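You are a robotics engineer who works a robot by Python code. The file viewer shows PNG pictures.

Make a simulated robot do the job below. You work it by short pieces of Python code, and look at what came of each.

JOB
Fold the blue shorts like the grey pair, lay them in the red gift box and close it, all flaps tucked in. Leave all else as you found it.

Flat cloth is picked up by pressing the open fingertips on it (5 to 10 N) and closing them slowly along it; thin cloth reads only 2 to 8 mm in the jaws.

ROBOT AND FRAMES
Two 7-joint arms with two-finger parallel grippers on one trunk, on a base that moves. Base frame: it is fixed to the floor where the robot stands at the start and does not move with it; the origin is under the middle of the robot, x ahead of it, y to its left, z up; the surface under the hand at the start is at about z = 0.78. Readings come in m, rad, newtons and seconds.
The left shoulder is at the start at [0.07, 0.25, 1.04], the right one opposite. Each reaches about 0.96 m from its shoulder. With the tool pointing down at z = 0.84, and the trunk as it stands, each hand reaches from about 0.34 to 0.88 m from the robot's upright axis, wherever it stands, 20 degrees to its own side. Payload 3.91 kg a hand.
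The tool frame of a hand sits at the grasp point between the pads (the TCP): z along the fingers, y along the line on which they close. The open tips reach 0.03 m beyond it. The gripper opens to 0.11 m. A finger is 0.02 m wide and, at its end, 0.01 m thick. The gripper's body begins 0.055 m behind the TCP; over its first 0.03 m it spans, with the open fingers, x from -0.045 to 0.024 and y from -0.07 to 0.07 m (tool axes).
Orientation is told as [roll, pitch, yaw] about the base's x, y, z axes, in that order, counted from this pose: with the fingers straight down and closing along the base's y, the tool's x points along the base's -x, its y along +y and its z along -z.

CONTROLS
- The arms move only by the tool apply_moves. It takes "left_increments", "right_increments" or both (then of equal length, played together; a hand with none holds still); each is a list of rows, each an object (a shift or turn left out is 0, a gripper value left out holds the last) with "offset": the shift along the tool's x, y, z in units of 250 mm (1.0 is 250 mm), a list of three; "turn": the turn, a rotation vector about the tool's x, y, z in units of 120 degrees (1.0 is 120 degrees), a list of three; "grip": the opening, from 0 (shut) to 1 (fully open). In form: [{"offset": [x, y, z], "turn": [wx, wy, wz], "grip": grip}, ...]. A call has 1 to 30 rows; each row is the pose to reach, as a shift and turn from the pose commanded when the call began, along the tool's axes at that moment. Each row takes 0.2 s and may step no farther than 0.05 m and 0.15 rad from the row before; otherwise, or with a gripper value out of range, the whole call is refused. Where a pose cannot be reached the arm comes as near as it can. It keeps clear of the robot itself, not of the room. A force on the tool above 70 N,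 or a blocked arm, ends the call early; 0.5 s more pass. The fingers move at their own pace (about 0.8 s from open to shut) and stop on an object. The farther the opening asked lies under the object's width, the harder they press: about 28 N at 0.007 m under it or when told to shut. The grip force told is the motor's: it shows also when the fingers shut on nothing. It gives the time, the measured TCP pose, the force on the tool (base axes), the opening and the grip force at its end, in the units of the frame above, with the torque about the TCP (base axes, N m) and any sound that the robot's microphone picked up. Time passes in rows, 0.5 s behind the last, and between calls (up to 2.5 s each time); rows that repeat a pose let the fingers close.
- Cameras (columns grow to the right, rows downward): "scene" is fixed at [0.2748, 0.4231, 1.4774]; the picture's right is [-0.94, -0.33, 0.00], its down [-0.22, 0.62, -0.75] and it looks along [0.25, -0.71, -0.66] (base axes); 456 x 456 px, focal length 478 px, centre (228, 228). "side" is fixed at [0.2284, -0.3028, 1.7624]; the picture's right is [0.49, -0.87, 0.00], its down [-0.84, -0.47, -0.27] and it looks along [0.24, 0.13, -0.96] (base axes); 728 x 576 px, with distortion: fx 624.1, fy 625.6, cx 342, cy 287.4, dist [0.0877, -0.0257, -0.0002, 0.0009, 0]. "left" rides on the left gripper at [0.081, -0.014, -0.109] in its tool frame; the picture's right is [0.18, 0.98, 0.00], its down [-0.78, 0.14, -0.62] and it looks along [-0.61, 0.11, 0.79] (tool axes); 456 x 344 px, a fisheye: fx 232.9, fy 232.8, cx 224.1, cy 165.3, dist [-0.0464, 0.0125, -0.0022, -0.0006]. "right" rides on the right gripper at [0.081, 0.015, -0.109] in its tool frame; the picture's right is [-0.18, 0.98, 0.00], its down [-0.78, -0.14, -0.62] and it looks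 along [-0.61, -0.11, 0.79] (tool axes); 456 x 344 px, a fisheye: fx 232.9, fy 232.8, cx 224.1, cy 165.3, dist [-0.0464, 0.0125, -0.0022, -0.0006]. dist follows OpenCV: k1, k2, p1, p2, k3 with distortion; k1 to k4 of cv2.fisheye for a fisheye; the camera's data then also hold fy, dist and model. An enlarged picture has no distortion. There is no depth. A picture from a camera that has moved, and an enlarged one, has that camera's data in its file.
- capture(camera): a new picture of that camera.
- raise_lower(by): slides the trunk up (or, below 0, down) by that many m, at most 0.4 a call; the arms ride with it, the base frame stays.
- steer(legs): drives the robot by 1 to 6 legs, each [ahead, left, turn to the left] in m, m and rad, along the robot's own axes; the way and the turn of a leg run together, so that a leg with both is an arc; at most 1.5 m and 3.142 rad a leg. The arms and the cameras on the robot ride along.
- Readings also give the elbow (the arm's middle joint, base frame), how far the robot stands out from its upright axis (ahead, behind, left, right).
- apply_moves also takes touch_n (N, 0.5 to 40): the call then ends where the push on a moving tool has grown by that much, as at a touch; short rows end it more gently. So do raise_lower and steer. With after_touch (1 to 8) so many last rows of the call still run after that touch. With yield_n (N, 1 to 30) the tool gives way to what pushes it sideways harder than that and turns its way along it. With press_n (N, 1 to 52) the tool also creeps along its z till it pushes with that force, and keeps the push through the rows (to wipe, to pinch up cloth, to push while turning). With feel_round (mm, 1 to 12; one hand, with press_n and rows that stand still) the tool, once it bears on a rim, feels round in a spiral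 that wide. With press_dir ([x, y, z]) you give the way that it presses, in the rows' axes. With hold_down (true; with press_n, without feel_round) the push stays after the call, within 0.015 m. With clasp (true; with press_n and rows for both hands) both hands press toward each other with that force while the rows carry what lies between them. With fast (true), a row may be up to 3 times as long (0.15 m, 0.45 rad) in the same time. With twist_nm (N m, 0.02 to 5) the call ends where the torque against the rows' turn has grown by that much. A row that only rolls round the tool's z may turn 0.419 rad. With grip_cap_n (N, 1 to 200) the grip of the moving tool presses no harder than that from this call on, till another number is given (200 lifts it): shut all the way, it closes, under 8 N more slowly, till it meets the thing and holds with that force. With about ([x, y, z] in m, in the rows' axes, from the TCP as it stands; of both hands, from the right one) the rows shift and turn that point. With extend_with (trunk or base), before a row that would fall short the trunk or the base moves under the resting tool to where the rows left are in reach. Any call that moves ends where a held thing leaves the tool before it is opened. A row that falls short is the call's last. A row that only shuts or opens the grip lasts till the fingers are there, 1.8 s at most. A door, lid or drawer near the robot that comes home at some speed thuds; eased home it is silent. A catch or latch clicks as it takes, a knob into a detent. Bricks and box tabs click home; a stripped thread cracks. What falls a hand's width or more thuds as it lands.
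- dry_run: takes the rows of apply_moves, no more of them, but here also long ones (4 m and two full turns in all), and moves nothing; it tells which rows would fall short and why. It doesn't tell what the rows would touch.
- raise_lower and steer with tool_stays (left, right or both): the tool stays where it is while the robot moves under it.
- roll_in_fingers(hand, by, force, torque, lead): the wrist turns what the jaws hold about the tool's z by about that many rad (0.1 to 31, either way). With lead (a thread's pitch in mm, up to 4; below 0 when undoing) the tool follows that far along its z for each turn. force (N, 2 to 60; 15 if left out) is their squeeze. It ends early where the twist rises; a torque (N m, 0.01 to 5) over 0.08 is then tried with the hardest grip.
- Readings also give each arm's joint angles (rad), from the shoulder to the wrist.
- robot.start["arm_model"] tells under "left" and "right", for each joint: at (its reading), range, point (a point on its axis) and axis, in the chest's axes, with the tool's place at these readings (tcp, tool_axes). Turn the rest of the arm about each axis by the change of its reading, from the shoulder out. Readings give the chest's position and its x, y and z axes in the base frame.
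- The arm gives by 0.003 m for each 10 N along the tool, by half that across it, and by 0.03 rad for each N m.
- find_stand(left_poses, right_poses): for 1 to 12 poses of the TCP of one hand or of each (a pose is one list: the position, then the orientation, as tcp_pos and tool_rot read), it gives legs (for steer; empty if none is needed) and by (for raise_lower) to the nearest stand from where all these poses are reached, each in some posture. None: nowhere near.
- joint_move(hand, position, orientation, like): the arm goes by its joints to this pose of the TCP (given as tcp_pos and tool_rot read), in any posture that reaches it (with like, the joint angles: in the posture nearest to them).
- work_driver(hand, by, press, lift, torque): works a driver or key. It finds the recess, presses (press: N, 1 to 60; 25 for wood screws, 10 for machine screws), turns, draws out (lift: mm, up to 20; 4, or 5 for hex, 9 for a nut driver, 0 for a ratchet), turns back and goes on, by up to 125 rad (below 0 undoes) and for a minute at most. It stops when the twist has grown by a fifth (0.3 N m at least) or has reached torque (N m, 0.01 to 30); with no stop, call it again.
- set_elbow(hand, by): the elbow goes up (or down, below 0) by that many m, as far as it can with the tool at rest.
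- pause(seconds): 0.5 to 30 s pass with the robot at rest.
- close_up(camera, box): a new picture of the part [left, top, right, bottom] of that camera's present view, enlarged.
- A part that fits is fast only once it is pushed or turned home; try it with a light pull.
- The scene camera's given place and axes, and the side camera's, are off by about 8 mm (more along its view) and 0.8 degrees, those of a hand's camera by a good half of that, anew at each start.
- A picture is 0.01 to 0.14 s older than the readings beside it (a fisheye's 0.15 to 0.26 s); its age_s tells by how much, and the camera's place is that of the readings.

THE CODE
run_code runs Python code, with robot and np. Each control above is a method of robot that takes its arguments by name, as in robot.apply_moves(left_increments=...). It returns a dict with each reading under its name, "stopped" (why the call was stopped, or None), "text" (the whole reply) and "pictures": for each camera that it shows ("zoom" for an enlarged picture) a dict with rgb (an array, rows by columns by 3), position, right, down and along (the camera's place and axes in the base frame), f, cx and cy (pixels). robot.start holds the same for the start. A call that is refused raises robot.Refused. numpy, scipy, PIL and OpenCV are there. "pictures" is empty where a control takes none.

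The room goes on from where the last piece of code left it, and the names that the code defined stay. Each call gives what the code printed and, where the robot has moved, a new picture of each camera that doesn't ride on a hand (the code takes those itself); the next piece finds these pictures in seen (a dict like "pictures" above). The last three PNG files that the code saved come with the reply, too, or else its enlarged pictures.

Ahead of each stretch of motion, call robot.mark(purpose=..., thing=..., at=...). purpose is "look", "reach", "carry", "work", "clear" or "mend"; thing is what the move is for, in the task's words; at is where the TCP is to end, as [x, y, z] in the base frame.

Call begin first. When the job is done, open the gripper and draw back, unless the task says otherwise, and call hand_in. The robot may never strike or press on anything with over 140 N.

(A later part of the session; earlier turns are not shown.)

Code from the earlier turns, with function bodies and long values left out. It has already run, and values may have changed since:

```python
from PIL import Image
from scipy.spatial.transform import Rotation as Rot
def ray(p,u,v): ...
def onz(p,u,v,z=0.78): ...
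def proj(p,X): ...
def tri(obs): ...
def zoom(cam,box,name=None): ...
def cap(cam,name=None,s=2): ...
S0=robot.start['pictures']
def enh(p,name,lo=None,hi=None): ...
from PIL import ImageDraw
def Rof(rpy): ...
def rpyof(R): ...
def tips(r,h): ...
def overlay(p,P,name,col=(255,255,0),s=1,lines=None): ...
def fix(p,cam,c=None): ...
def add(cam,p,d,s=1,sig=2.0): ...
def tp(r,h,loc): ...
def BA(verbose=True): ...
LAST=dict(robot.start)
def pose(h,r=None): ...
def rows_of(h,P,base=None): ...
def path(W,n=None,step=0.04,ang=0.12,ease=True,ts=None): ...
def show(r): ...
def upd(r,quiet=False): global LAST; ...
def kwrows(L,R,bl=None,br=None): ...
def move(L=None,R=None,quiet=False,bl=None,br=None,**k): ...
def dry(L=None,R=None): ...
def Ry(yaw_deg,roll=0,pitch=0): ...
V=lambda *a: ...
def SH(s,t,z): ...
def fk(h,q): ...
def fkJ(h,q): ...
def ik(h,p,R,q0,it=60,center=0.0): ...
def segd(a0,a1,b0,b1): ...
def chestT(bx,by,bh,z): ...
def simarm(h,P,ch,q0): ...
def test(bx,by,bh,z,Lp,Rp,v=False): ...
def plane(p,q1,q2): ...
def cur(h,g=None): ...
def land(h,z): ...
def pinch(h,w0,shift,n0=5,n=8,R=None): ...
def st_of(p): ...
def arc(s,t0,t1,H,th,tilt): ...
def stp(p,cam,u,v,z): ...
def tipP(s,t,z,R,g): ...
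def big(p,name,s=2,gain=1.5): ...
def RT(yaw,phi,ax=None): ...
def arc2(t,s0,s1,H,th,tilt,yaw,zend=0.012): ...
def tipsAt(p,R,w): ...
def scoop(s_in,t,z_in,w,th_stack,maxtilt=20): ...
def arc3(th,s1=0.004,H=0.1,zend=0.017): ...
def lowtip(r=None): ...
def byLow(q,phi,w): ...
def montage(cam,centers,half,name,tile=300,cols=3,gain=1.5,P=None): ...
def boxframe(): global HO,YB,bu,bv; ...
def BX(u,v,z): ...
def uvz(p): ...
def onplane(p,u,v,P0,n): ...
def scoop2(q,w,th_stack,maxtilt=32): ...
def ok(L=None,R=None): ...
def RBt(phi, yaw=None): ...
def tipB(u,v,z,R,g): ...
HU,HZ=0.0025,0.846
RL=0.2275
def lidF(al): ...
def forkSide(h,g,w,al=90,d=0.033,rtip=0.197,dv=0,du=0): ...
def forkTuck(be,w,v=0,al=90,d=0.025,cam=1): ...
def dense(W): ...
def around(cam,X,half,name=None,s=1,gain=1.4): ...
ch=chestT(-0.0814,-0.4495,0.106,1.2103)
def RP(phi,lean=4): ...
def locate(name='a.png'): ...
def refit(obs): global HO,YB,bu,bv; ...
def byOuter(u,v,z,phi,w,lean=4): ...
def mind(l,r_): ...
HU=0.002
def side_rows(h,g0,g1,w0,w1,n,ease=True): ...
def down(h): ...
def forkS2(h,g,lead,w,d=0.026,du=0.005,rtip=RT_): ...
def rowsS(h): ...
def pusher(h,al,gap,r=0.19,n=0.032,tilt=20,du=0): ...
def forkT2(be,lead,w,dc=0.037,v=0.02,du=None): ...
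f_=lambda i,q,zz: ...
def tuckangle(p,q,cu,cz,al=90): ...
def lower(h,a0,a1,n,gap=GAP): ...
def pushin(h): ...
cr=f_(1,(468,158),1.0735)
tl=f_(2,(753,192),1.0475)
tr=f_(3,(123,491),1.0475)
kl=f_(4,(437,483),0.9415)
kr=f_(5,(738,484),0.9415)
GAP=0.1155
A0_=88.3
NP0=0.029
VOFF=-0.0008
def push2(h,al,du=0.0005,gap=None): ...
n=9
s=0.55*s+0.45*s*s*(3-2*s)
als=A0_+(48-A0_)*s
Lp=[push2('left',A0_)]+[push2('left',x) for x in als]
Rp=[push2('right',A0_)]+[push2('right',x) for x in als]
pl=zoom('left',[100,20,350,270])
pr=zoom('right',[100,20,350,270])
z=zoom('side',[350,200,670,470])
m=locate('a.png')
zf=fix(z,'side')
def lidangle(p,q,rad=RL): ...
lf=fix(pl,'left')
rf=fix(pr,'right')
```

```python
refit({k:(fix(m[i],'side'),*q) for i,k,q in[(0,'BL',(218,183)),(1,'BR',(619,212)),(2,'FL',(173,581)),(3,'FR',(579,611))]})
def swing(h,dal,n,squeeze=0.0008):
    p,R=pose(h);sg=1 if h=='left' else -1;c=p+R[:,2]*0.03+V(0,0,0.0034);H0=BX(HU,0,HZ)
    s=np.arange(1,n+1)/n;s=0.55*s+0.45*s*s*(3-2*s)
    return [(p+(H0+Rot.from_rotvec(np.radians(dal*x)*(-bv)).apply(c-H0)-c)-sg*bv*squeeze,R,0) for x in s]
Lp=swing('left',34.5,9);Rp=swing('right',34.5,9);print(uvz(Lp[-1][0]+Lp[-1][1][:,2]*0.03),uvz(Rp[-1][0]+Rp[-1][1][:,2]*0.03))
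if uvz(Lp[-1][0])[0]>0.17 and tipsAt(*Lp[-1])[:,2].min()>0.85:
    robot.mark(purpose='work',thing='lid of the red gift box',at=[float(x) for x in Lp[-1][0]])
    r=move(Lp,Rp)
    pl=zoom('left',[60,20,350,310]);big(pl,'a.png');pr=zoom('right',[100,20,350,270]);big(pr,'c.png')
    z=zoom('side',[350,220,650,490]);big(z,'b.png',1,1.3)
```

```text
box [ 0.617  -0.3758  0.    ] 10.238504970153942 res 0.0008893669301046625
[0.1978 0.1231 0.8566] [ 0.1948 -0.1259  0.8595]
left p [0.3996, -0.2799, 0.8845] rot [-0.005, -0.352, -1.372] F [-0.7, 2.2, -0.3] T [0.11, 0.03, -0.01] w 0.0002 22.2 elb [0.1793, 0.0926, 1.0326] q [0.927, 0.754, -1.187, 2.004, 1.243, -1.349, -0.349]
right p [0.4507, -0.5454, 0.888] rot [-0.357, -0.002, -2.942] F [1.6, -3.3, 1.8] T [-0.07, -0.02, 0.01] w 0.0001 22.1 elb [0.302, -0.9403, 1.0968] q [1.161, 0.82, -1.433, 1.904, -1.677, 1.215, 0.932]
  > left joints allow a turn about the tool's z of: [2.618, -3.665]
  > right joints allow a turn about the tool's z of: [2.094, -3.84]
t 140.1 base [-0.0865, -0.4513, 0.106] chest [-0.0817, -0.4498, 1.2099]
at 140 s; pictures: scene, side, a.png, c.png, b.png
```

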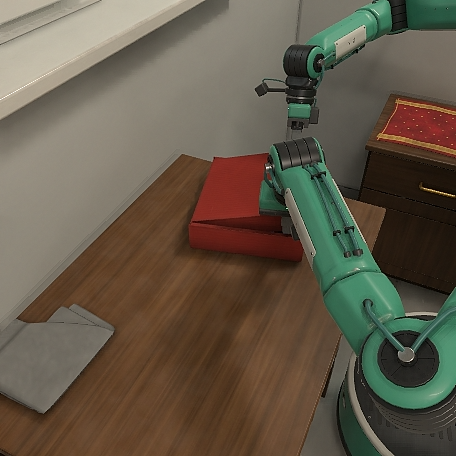

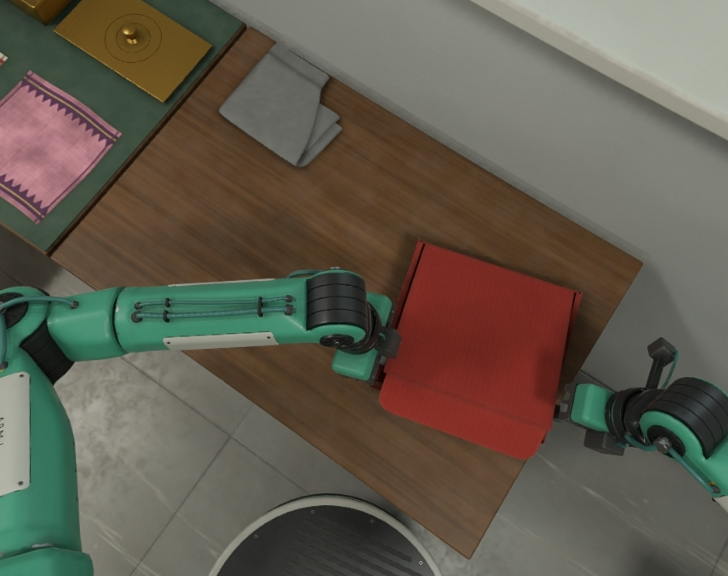

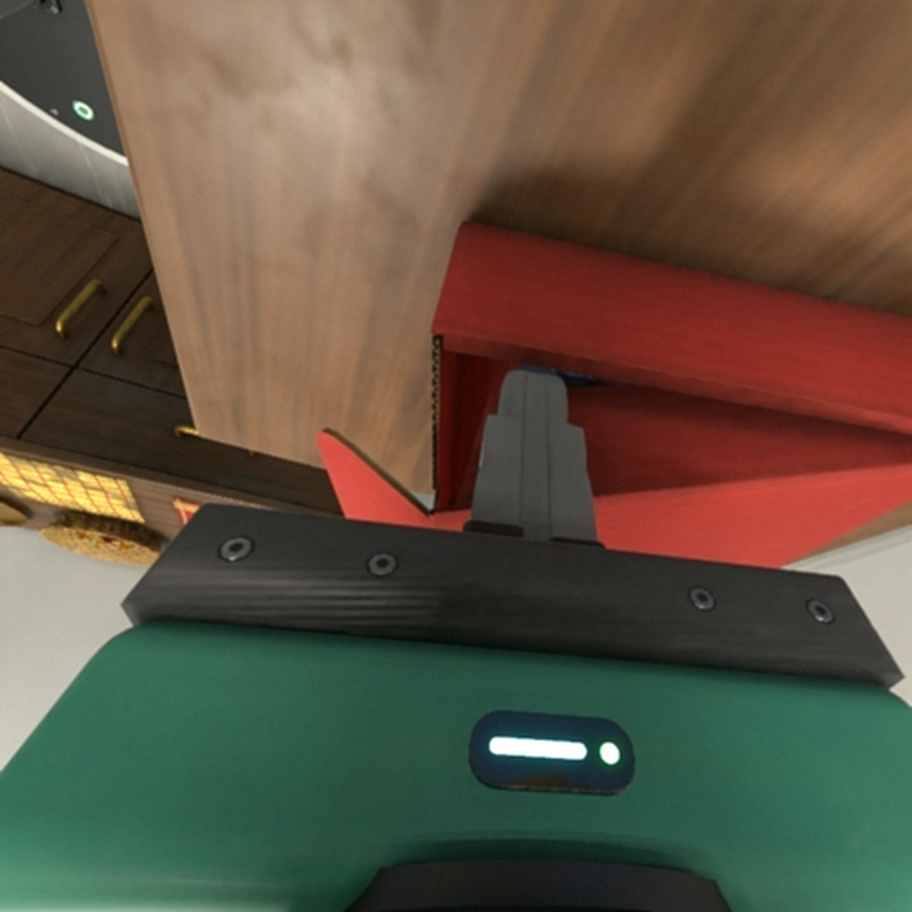

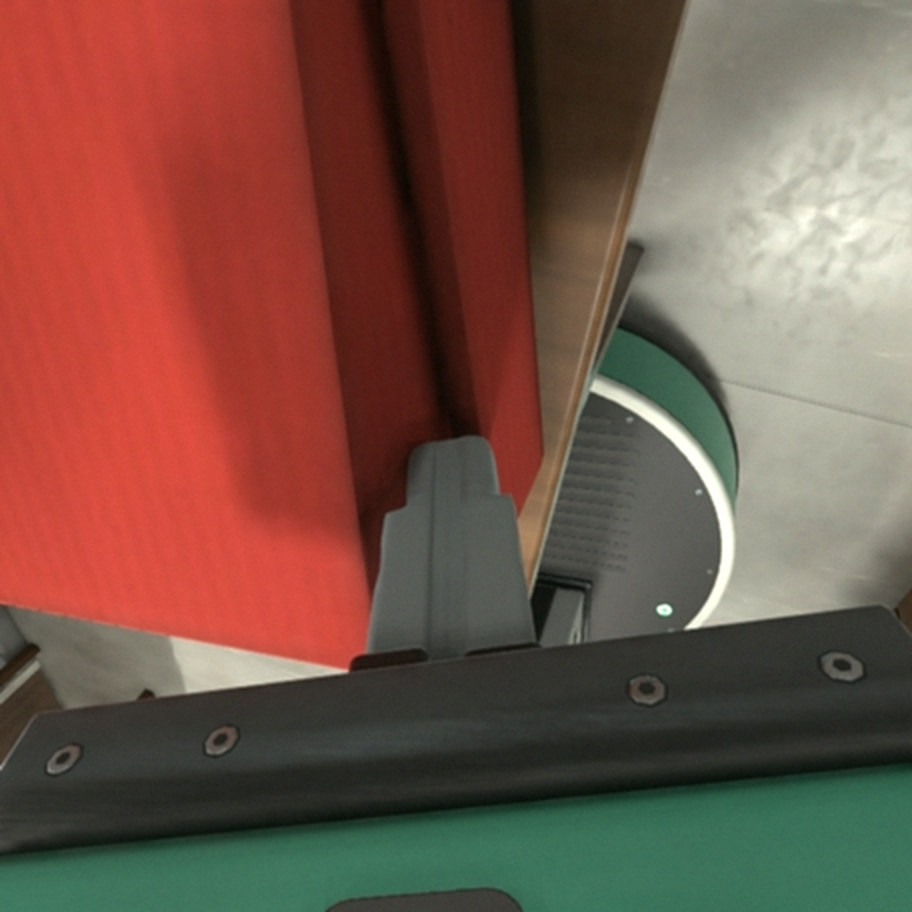

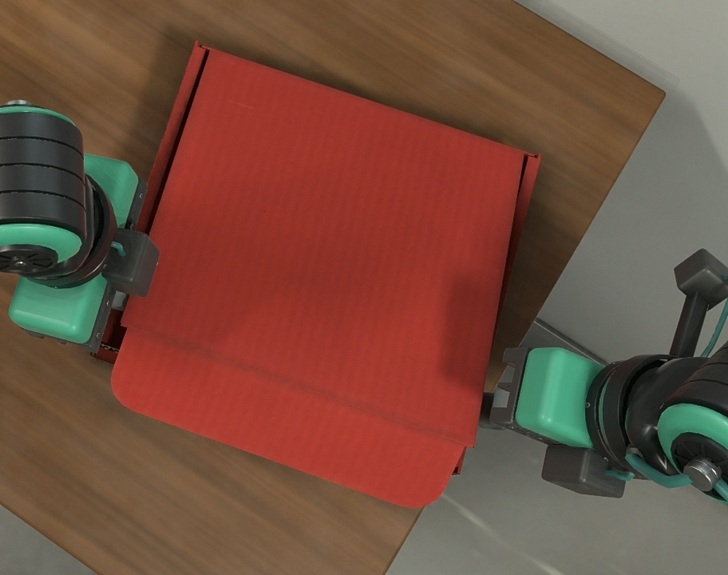

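```python
m=montage('side',[(421,242),(579,295)],18,'a.png',cols=2,tile=400)
zf=fix(z,'side');print(lidangle(zf,(121,325)),lidangle(zf,(475,446)))
refit({'BL':(zf,195,41),'BR':(zf,541,154),'FR':(zf,461,475)})
TH=45
def corner(ul,zl,w,v=0.0,th=TH):
    """lower fingertip's inner edge at (ul,zl); wrist toward the robot by th"""
    R=forkTuck(th,0)[1];y=R[:,1]*np.sign(R[2,1]);return (BX(ul,v,zl)+y*w/2-R[:,2]*0.03,R,w)
RB=Ry(YB-180)
pL,RLc=pose('left');pR,RRc=pose('right')
eL=corner(0.275,0.915,0.044);eR=tipB(-0.022,0,0.862,RB,0.08)
Lp=[(pL+bv*0.005,RLc,0)]+path([(pL+bv*0.005,RLc,0),(pL+bv*0.02+V(0,0,0.03),RLc,0),tipB(0.235,0.10,0.945,Rot.from_rotvec(np.radians(12)*bu).as_matrix()@forkTuck(20,0)[1],0.02),eL],n=13)
Rp=[(pR-bv*0.005,RRc,0)]+path([(pR-bv*0.005,RRc,0),(pR-bv*0.02+V(0,0,0.025)-bu*0.02,RRc,0),tipB(0.07,-0.09,0.905,Rot.from_rotvec(-np.radians(9)*bu).as_matrix()@RB,0.04),tipB(-0.012,-0.015,0.885,RB,0.075),eR],n=13)
def lidclear(P,al=17):
    out=[]
    for p,R,g in P:
        T=np.array([uvz(t) for t in tipsAt(p,R,g)]);ins=(np.abs(T[:,1])<0.119)&(T[:,0]>-0.003)&(T[:,0]<0.27)
        out.append(round(float((T[ins,2]-(HZ+np.minimum(T[ins,0],0.222)*np.tan(np.radians(al)))).min()),3) if ins.any() else None)
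    return out
print(lidclear(Lp),lidclear(Rp))
l=simarm('left',Lp,ch,LAST['left_joint angles']);r_=simarm('right',Rp,ch,LAST['right_joint angles']);print(mind(l,r_))
if ok(Lp,Rp) and min(mind(l,r_))>0.17:
    robot.mark(purpose='reach',thing='front flap of the red gift box',at=[float(x) for x in eL[0]])
    r=move(Lp,Rp)
    pl=zoom('left',[60,0,380,300]);big(pl,'a.png');pr=zoom('right',[80,0,380,300]);big(pr,'c.png')
    zc_=zoom('scene',[180,130,330,280]);big(zc_,'b.png',2,1.3)
```

```text
[(13.4, array([0.2234, 0.1188, 0.8986])), (-32.4, array([0.1941, 0.1157, 0.7241]))] [(13.3, array([ 0.2235, -0.117 ,  0.8982])), (-32.3, array([ 0.1944, -0.1672,  0.7246]))]
box [ 0.618  -0.3752  0.    ] 9.869968843697984 res 0.0012933193903277296
[-0.05, None, None, None, None, 0.019, 0.022, 0.022, 0.02, 0.022, 0.018, 0.037, 0.035, 0.032] [None, None, None, None, None, 0.02, 0.032, 0.032, 0.037, 0.041, 0.041, 0.04, None, None]
[0.28, 0.3, 0.31, 0.31, 0.3, 0.28, 0.27, 0.27, 0.27, 0.27, 0.28, 0.28, 0.26, 0.24]
every row is in reach
left p [0.3431, -0.4262, 0.9531] rot [0.789, -0.002, -1.392] F [-0.4, -0.3, -0.6] T [0.01, -0.01, -0.03] w 0.0435 0.0 elb [0.3327, -0.1023, 1.1069] q [1.306, 0.182, -1.763, 2.229, 0.522, -1.953, 0.452]
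right p [0.6395, -0.3674, 0.891] rot [-0.001, -0.002, -2.967] F [-0.6, 0.3, 0.1] T [-0.02, 0.02, 0.01] w 0.0797 0.0 elb [0.3987, -0.6526, 1.13] q [1.361, 0.051, -1.531, 0.873, -1.751, 1.456, 0.754]
  > left joints allow a turn about the tool's z of: [3.84, -2.618]
  > right joints allow a turn about the tool's z of: [2.269, -3.665]
t 143.9 base [-0.0865, -0.4513, 0.106] chest [-0.0798, -0.4487, 1.2114]
at 144 s; pictures: scene, side, a.png, c.png, b.png
```

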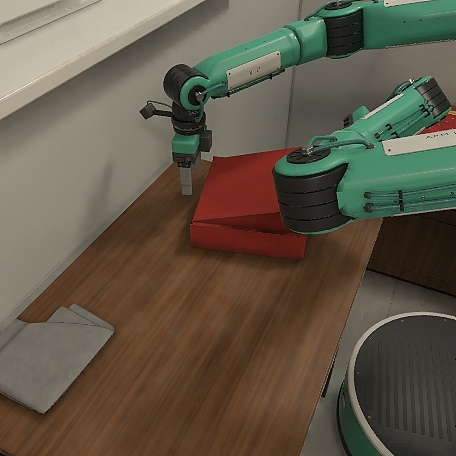

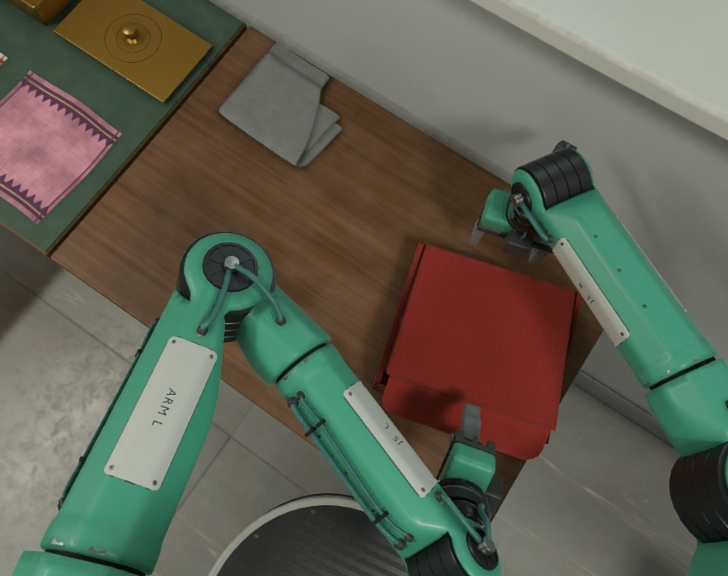

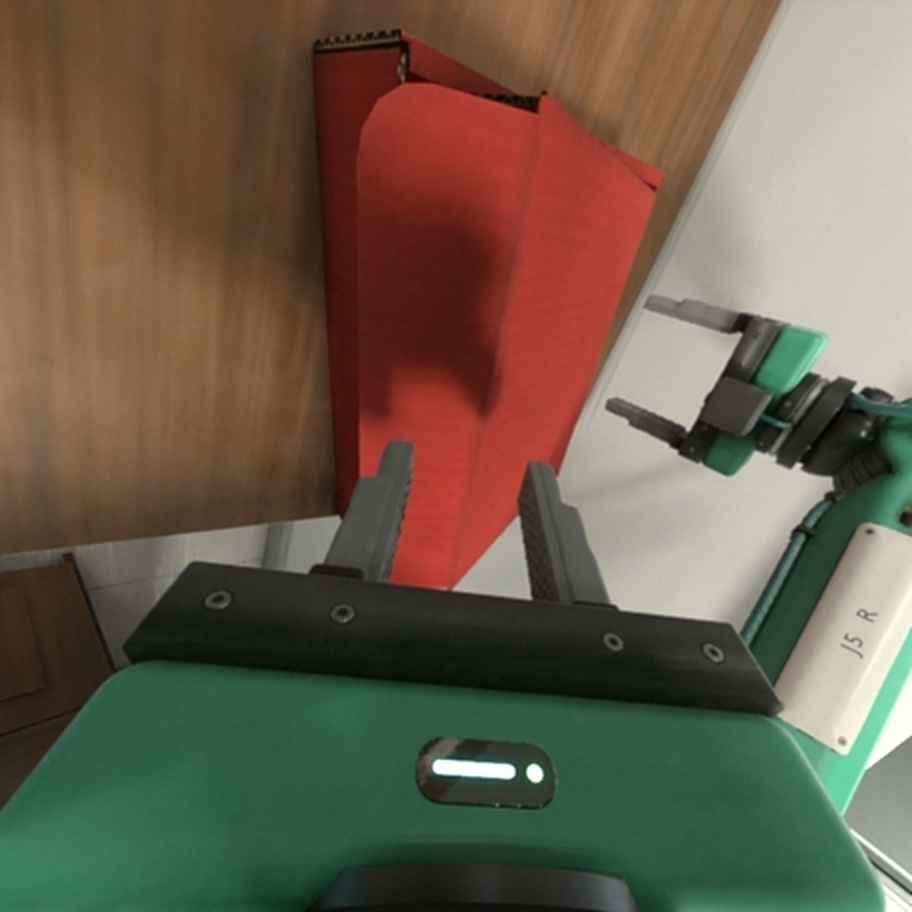

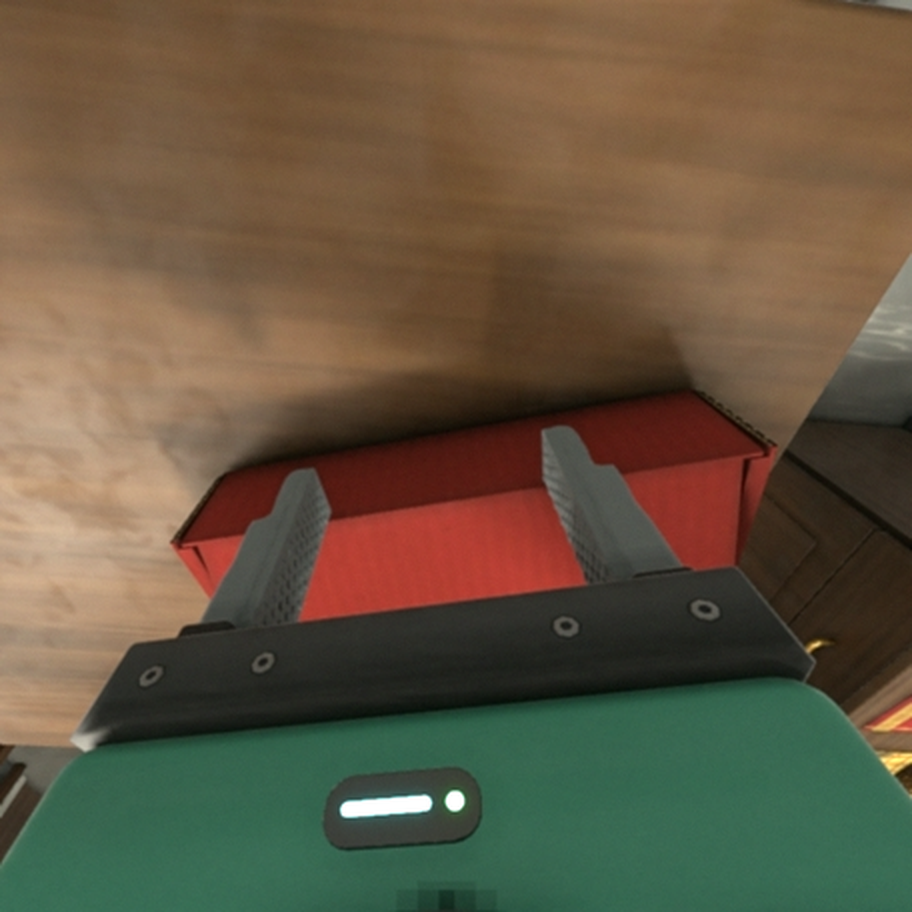

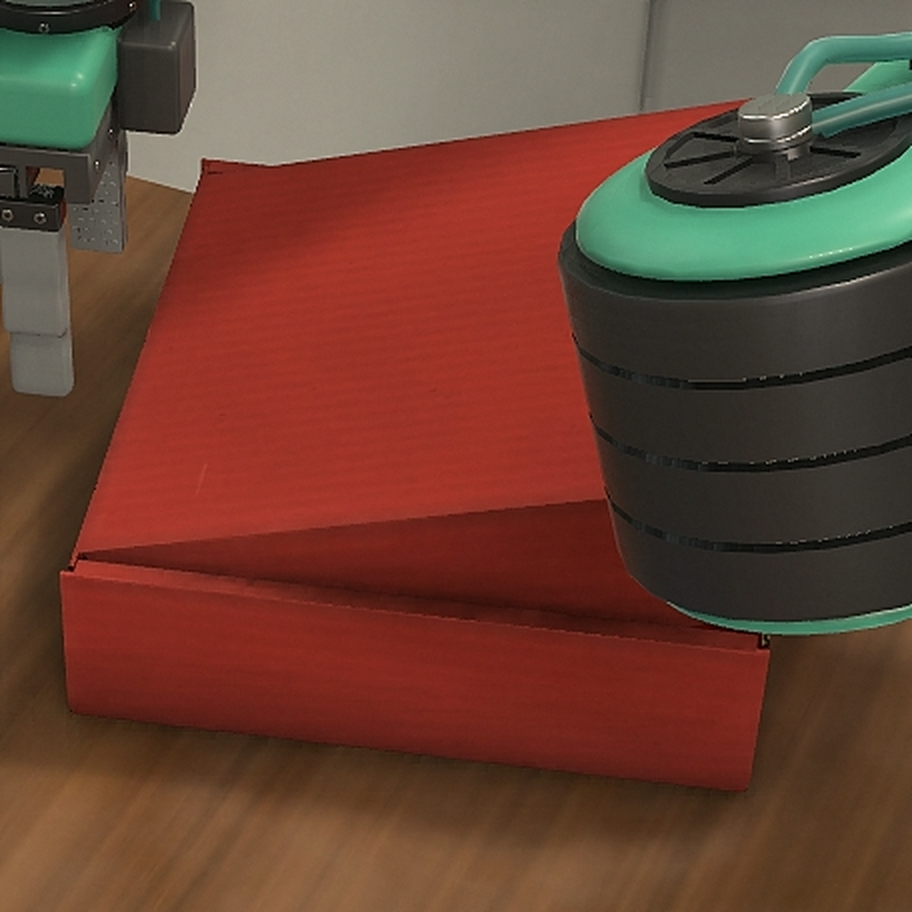

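```python
m=montage('side',[(421,242),(580,294),(377,385),(386,374),(555,430),(540,452)],14,'a.png',cols=3,tile=300)
lf=fix(pl,'left');rf=fix(pr,'right')
print('R cam BL',uvz(onz(rf,170/2,543/2,0.844)),'BR',uvz(onz(rf,777/2,445/2,0.844)))
print('L cam FL',uvz(onz(lf,404/2,31/2,0.844)),'bottom',uvz(onz(lf,313/2,42/2,0.7815)))
print('crease L',lidangle(lf,(546/2,95/2)),uvz(onplane(lf,546/2,95/2,BX(0,0.117,0),bv)))
```

```text
R cam BL [0.004  0.1287 0.844 ] BR [-0.0009 -0.1316  0.844 ]
L cam FL [0.2362 0.1245 0.844 ] bottom [0.2372 0.1236 0.7815]
crease L [(14.4, array([0.2224, 0.1127, 0.9027])), (-115.4, array([-0.0956,  0.1891,  0.6405]))] [0.2044 0.117  0.8878]
at 144 s; pictures: a.png
```

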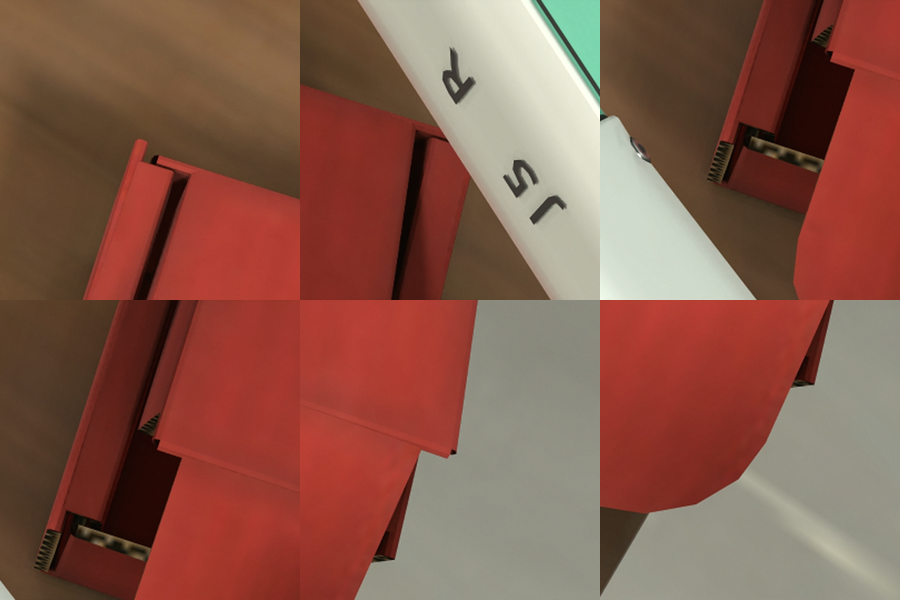

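```python
refit({'BL':(fix(m[0],'side'),136,139),'FL':(fix(m[2],'side'),717,141),'FR':(fix(m[5],'side'),815,385)})
print(lidangle(fix(m[3],'side'),(157,445)),lidangle(fix(m[4],'side'),(453,454)))
AL_=13.8
def creaseUZ(al): return HU+RL*np.cos(np.radians(al)),HZ+RL*np.sin(np.radians(al))
def tuckpt(al,psi,d,off=0.0013):
    cu,cz=creaseUZ(al);ps=np.radians(psi);return cu+d*np.cos(ps)+off*np.sin(ps),cz-d*np.sin(ps)+off*np.cos(ps)
RB=Ry(YB-180)
Rp=path([cur('right',0.08),tipB(-0.017,0,0.83,RB,0.08),tipB(-0.009,0,0.82,RB,0.08)],n=5)
s0=corner(*tuckpt(AL_,41,0.036,0.007),0.044)
Lp=path([cur('left',0.044),s0],n=5)
robot.mark(purpose='reach',thing='front flap of the red gift box',at=[float(x) for x in s0[0]])
r=move(Lp,Rp,quiet=True);print(r['stopped'],r['left_wrist_force'],r['right_wrist_force'])
Lp=[corner(*tuckpt(AL_,ps,d),0.044) for ps,d in zip([43,50,58,66,74,81,86,89],np.linspace(0.036,0.031,8))]
print([np.round(uvz(tipsAt(*x)[i]),4) for x in Lp[-1:] for i in(0,2,4,6)])
robot.mark(purpose='work',thing='front flap of the red gift box',at=[float(x) for x in Lp[-1][0]])
r=move(Lp)
pl=zoom('left',[90,0,330,240]);big(pl,'a.png',2,1.7)
m=montage('side',[(421,242),(580,294),(377,385),(386,374),(550,432),(470,420)],14,'b.png',cols=3,tile=300)
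```

```text
box [ 0.6175 -0.3766  0.    ] 10.579075910378984 res 0.0008702766538721818
[(13.3, array([0.2234, 0.1164, 0.8984])), (-32.3, array([0.1944, 0.1122, 0.7245]))] [(13.4, array([ 0.2233, -0.1196,  0.8989])), (-32.4, array([ 0.194 , -0.1714,  0.724 ]))]
None [-1.2, 0.4, 1.7] [1.3, 0.4, 1.4]
[array([ 0.2248, -0.01  ,  0.8693]), array([ 0.2318, -0.01  ,  0.8622]), array([ 0.1937, -0.01  ,  0.9004]), array([ 0.1866, -0.01  ,  0.9075])]
left p [0.3902, -0.4173, 0.9063] rot [0.768, 0.0, -1.385] F [-5.3, -2.1, 1.5] T [0.0, 0.22, 0.03] w 0.0444 2.0 elb [0.3326, -0.0851, 1.1173] q [1.342, 0.218, -1.864, 2.091, 0.508, -1.744, 0.454]
right p [0.6272, -0.3766, 0.8491] rot [-0.001, 0.008, -2.958] F [5.8, 2.2, 0.8] T [0.01, -0.16, 0.02] w 0.0797 0.1 elb [0.3955, -0.6658, 1.1085] q [1.307, 0.079, -1.559, 0.92, -1.785, 1.396, 0.775]
  > left joints allow a turn about the tool's z of: [3.316, -3.84]
t 147.4 base [-0.0865, -0.4513, 0.106] chest [-0.0797, -0.4488, 1.2119]
at 148 s; pictures: scene, side, a.png, b.png
```

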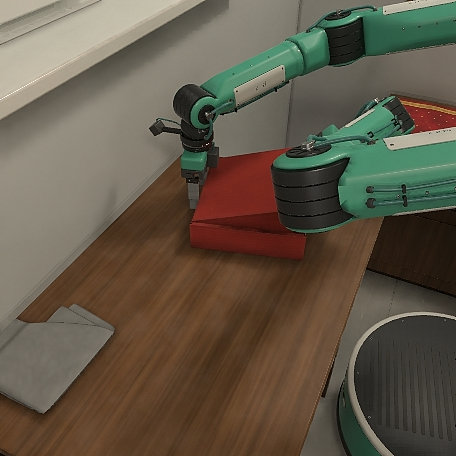

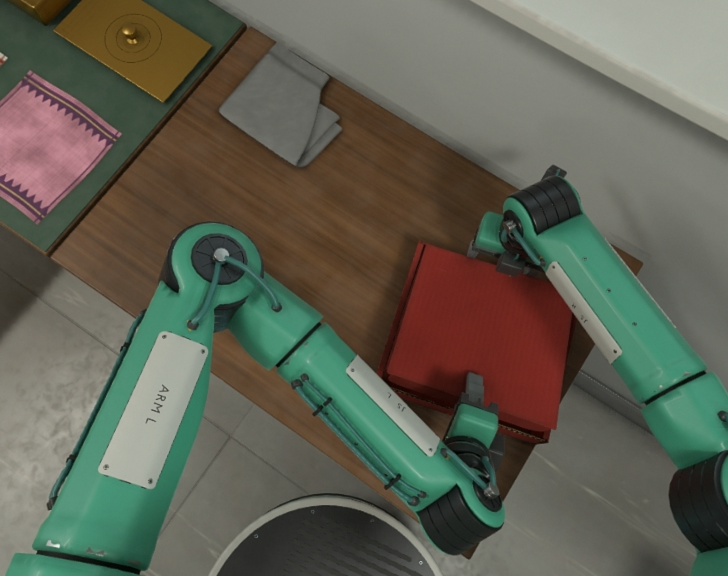

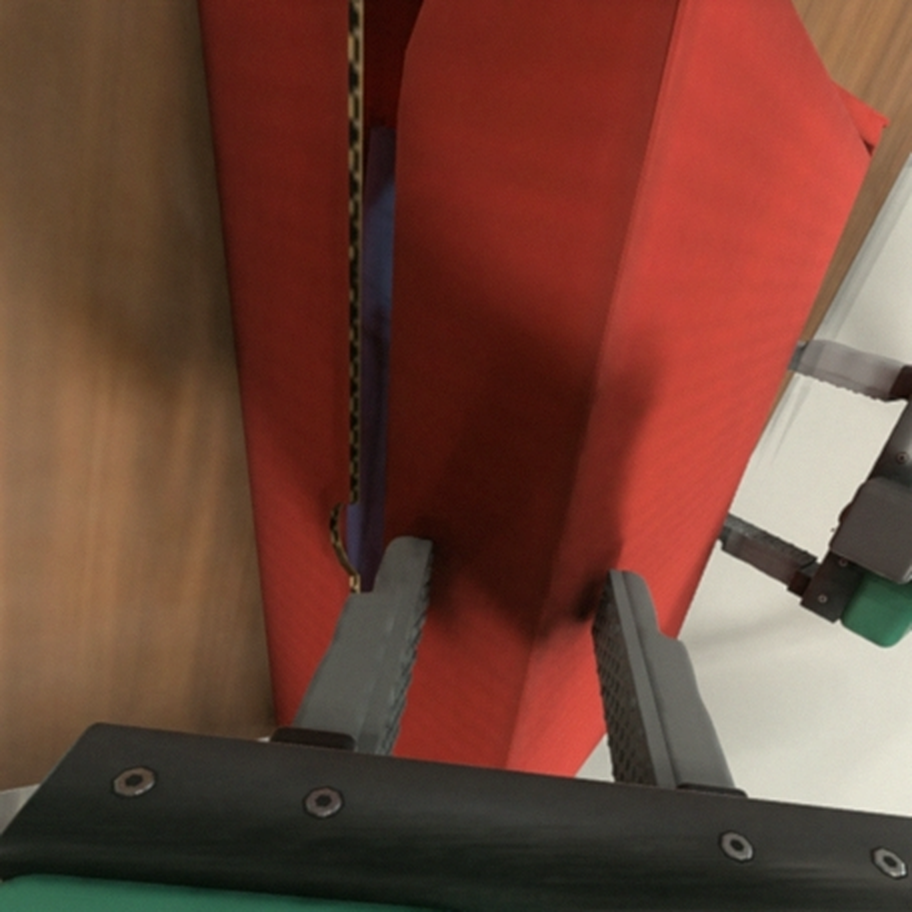

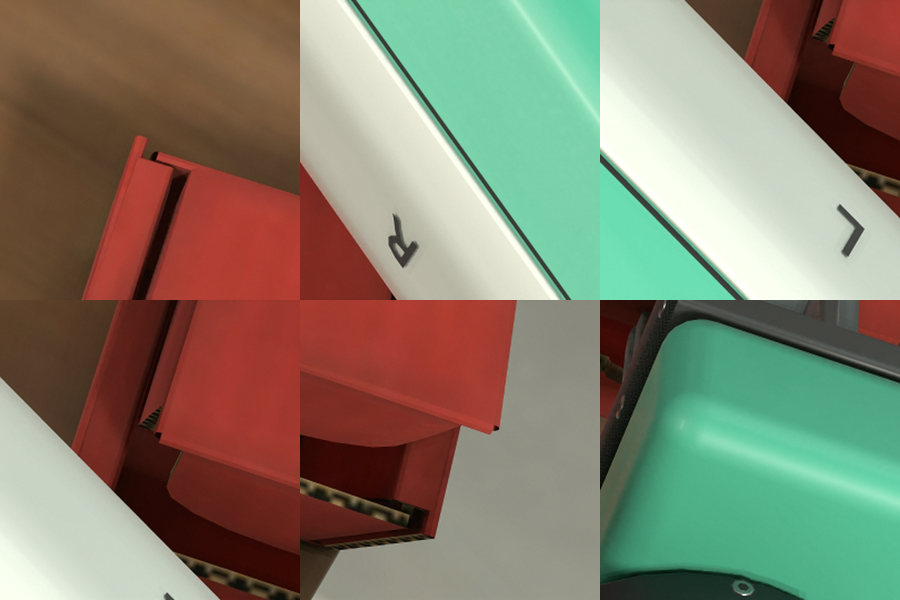

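```python
pl=robot.capture(camera='left')['pictures']['left']; big(pl,'l.png',2,1.4)
ps=around('scene',BX(0.22,0.03,0.86),70,'sc.png',2)
pd=around('side',BX(0.2,0.0,0.86),100,'sd.png',1)
print(uvz(np.array(LAST['left_tcp_pos'])))
for t in tips(LAST,'left'): print(uvz(t).round(4))
print(tuckpt(13.4,89,0.051),creaseUZ(13.4))
```

```text
[0.2309 0.0017 0.9063]
[ 0.226  -0.0083  0.8693]
[0.2261 0.0117 0.8693]
[ 0.2332 -0.0083  0.8624]
[0.2332 0.0117 0.8624]
[ 0.1941 -0.0083  0.9001]
[0.1941 0.0117 0.9001]
[ 0.1869 -0.0083  0.9071]
[0.1869 0.0117 0.9071]
(np.float64(0.2254963870246425), np.float64(0.8477531037203133)) (np.float64(0.22330651229263773), np.float64(0.8987226480449207))
at 148 s; pictures: l.png, sc.png, sd.png
```

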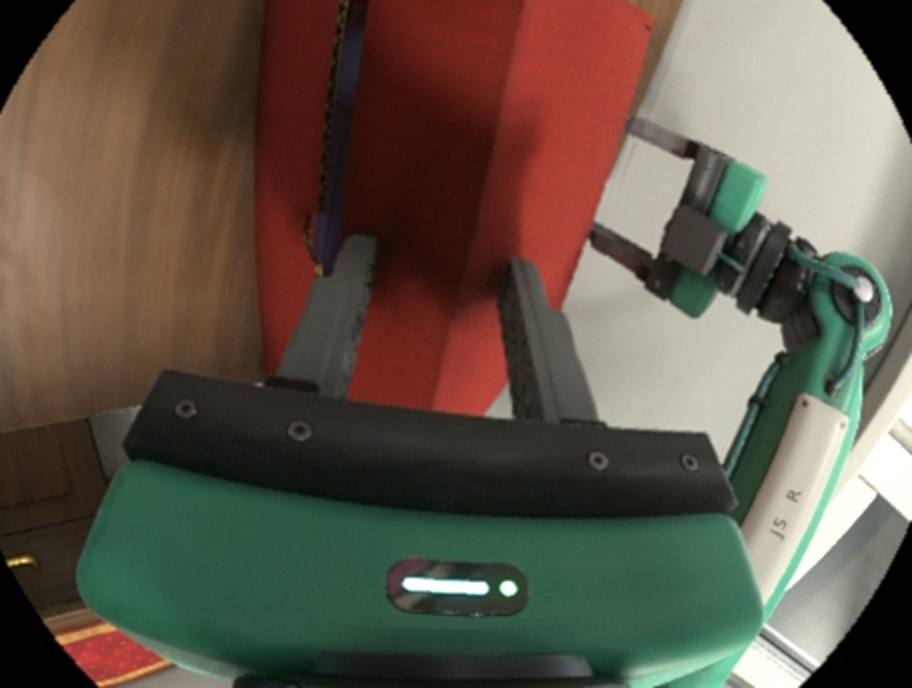

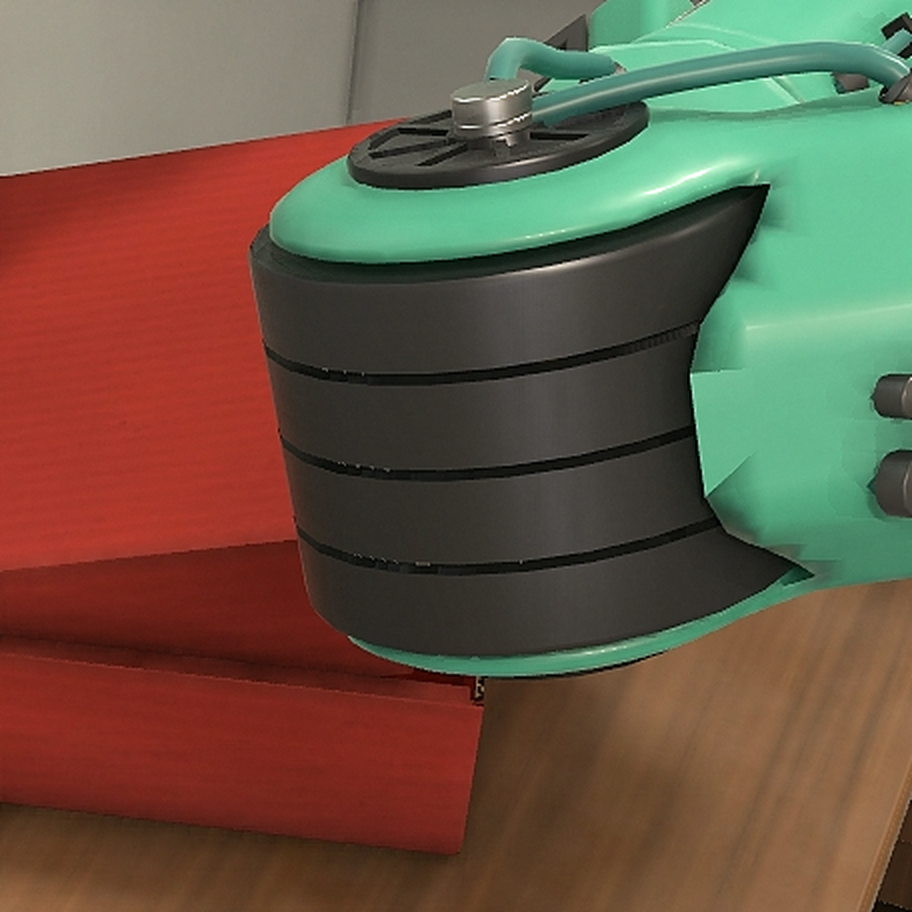

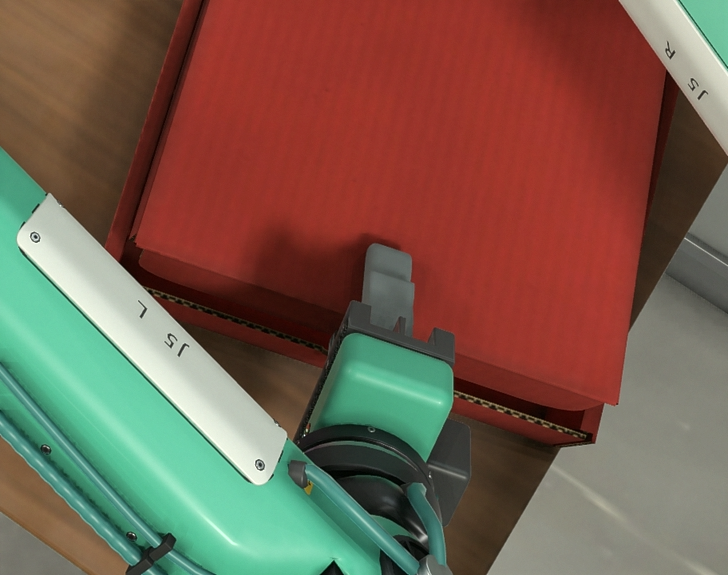

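```python
pdf=fix(pd,'side')
print(lidangle(pdf,(135,244)),lidangle(pdf,(618,402)))
for al in (13.4,14.5,15.5):
    cu,cz=creaseUZ(al);print(al,proj(pdf,np.array([BX(cu,0.118,cz),BX(cu,-0.118,cz)])).round(1))
print(proj(pdf,np.array([BX(0.235,0.121,0.844),BX(0.235,-0.121,0.844)])).round(1))
o=montage('side',[proj(fix(S0['side'],'side'),BX(0.225,s*0.11,0.87))[0] for s in (1,-1)],30,'m.png',tile=600,cols=2)
plf=fix(pl,'left')
im=Image.open('l.png');d=ImageDraw.Draw(im)
for al,c in ((13.4,(0,255,255)),(15.0,(255,255,0))):
    cu,cz=creaseUZ(al)
    for u,v in proj(plf,np.array([BX(cu,v,cz) for v in np.linspace(-0.11,0.11,23)])): d.ellipse([2*u-2,2*v-2,2*u+2,2*v+2],fill=c)
    tu,tz=tuckpt(al,89,0.051)
    for u,v in proj(plf,np.array([BX(tu,v,tz) for v in np.linspace(-0.11,0.11,23)])): d.ellipse([2*u-2,2*v-2,2*u+2,2*v+2],fill=c)
for u,v in proj(plf,np.array([BX(0.2336,v,0.844) for v in np.linspace(-0.11,0.11,23)])): d.ellipse([2*u-2,2*v-2,2*u+2,2*v+2],fill=(0,255,0))
im.save('l2.png')
```

```text
[(14.1, array([0.2226, 0.1168, 0.9015])), (-33.3, array([0.1922, 0.1126, 0.7212]))] [(15.1, array([ 0.2217, -0.1182,  0.9052])), (-34.4, array([ 0.1897, -0.1739,  0.7175]))]
13.4 [[131.9 245.4]
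 [612.3 406.1]]
14.5 [[133.1 242. ]
 [615.8 403.3]]
15.5 [[134.4 238.7]
 [619.  400.6]]
[[111.6 281.7]
 [576.9 438.3]]
at 148 s; pictures: m.png, l2.png
```

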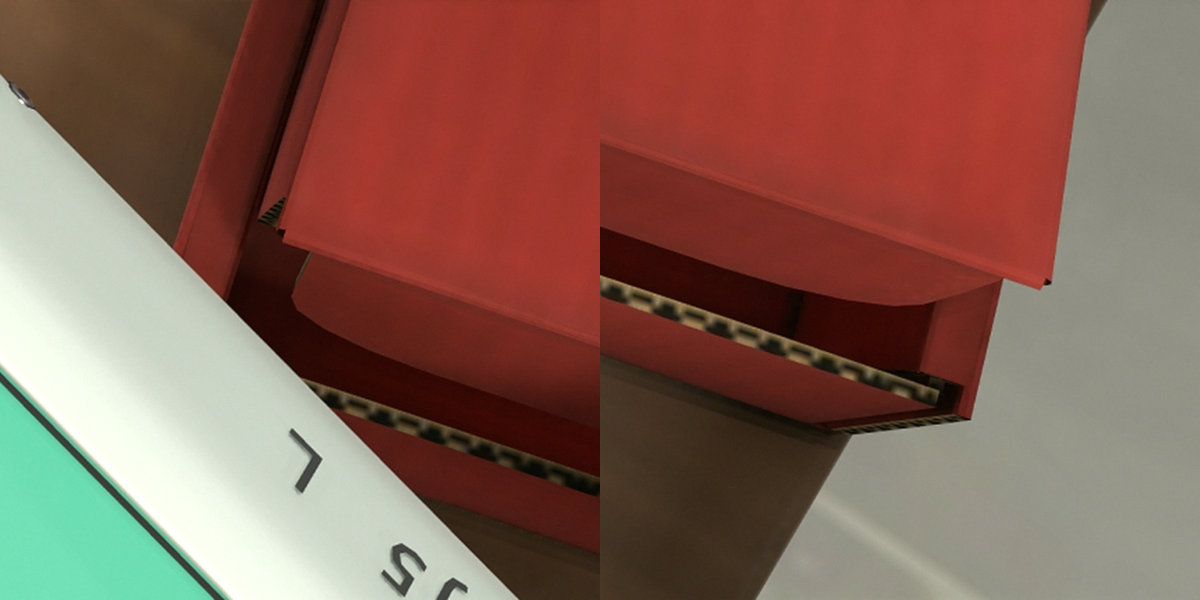

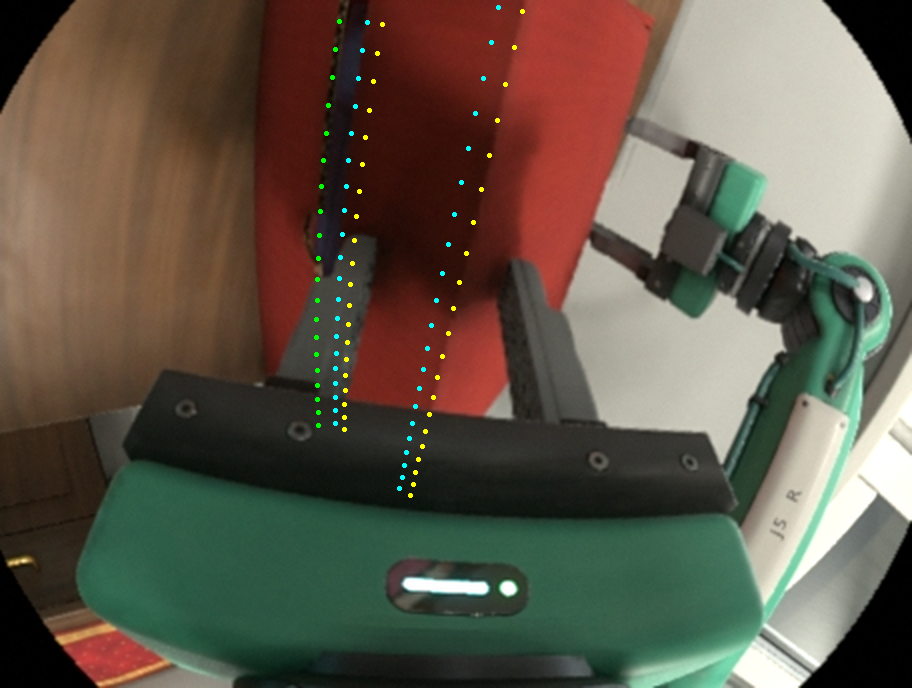

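```python
T=corner(0.2265,0.8565,0.040)
L=path([cur('left',0.044),T],n=5)
if ok(L):
    robot.mark(purpose='work',thing='front flap of the red gift box: lower it in behind the front wall',at=[float(x) for x in T[0]])
    r=move(L)
    for t in tips(LAST,'left'): print(uvz(t).round(4))
    pl=robot.capture(camera='left')['pictures']['left']; big(pl,'l.png',2,1.4)
    o=montage('side',[proj(fix(S0['side'],'side'),BX(0.225,s*0.11,0.87))[0] for s in (1,-1)],30,'m.png',tile=600,cols=2)
    pd=around('side',BX(0.2,0.0,0.86),100,'sd.png',1)
```

```text
every row is in reach
left p [0.3883, -0.4203, 0.8928] rot [0.794, -0.002, -1.386] F [-4.3, -0.1, 2.5] T [0.02, 0.02, 0.02] w 0.0413 3.7 elb [0.332, -0.0954, 1.1072] q [1.321, 0.204, -1.897, 2.073, 0.457, -1.745, 0.471]
right p [0.6268, -0.3765, 0.8492] rot [-0.001, 0.006, -2.957] F [4.8, 1.0, 0.3] T [0.02, -0.17, 0.1] w 0.0797 0.0 elb [0.3955, -0.6658, 1.1085] q [1.307, 0.079, -1.559, 0.92, -1.784, 1.396, 0.773]
  > left joints allow a turn about the tool's z of: [3.142, -3.84]
t 148.8 base [-0.0865, -0.4513, 0.106] chest [-0.0799, -0.4487, 1.2119]
[ 0.2264 -0.011   0.8571]
[0.2264 0.009  0.857 ]
[ 0.2334 -0.011   0.8499]
[0.2334 0.009  0.8499]
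[ 0.1975 -0.0109  0.8865]
[0.1975 0.0091 0.8865]
[ 0.1905 -0.0109  0.8936]
[0.1905 0.0091 0.8936]
at 149 s; pictures: scene, side, l.png, m.png, sd.png
```

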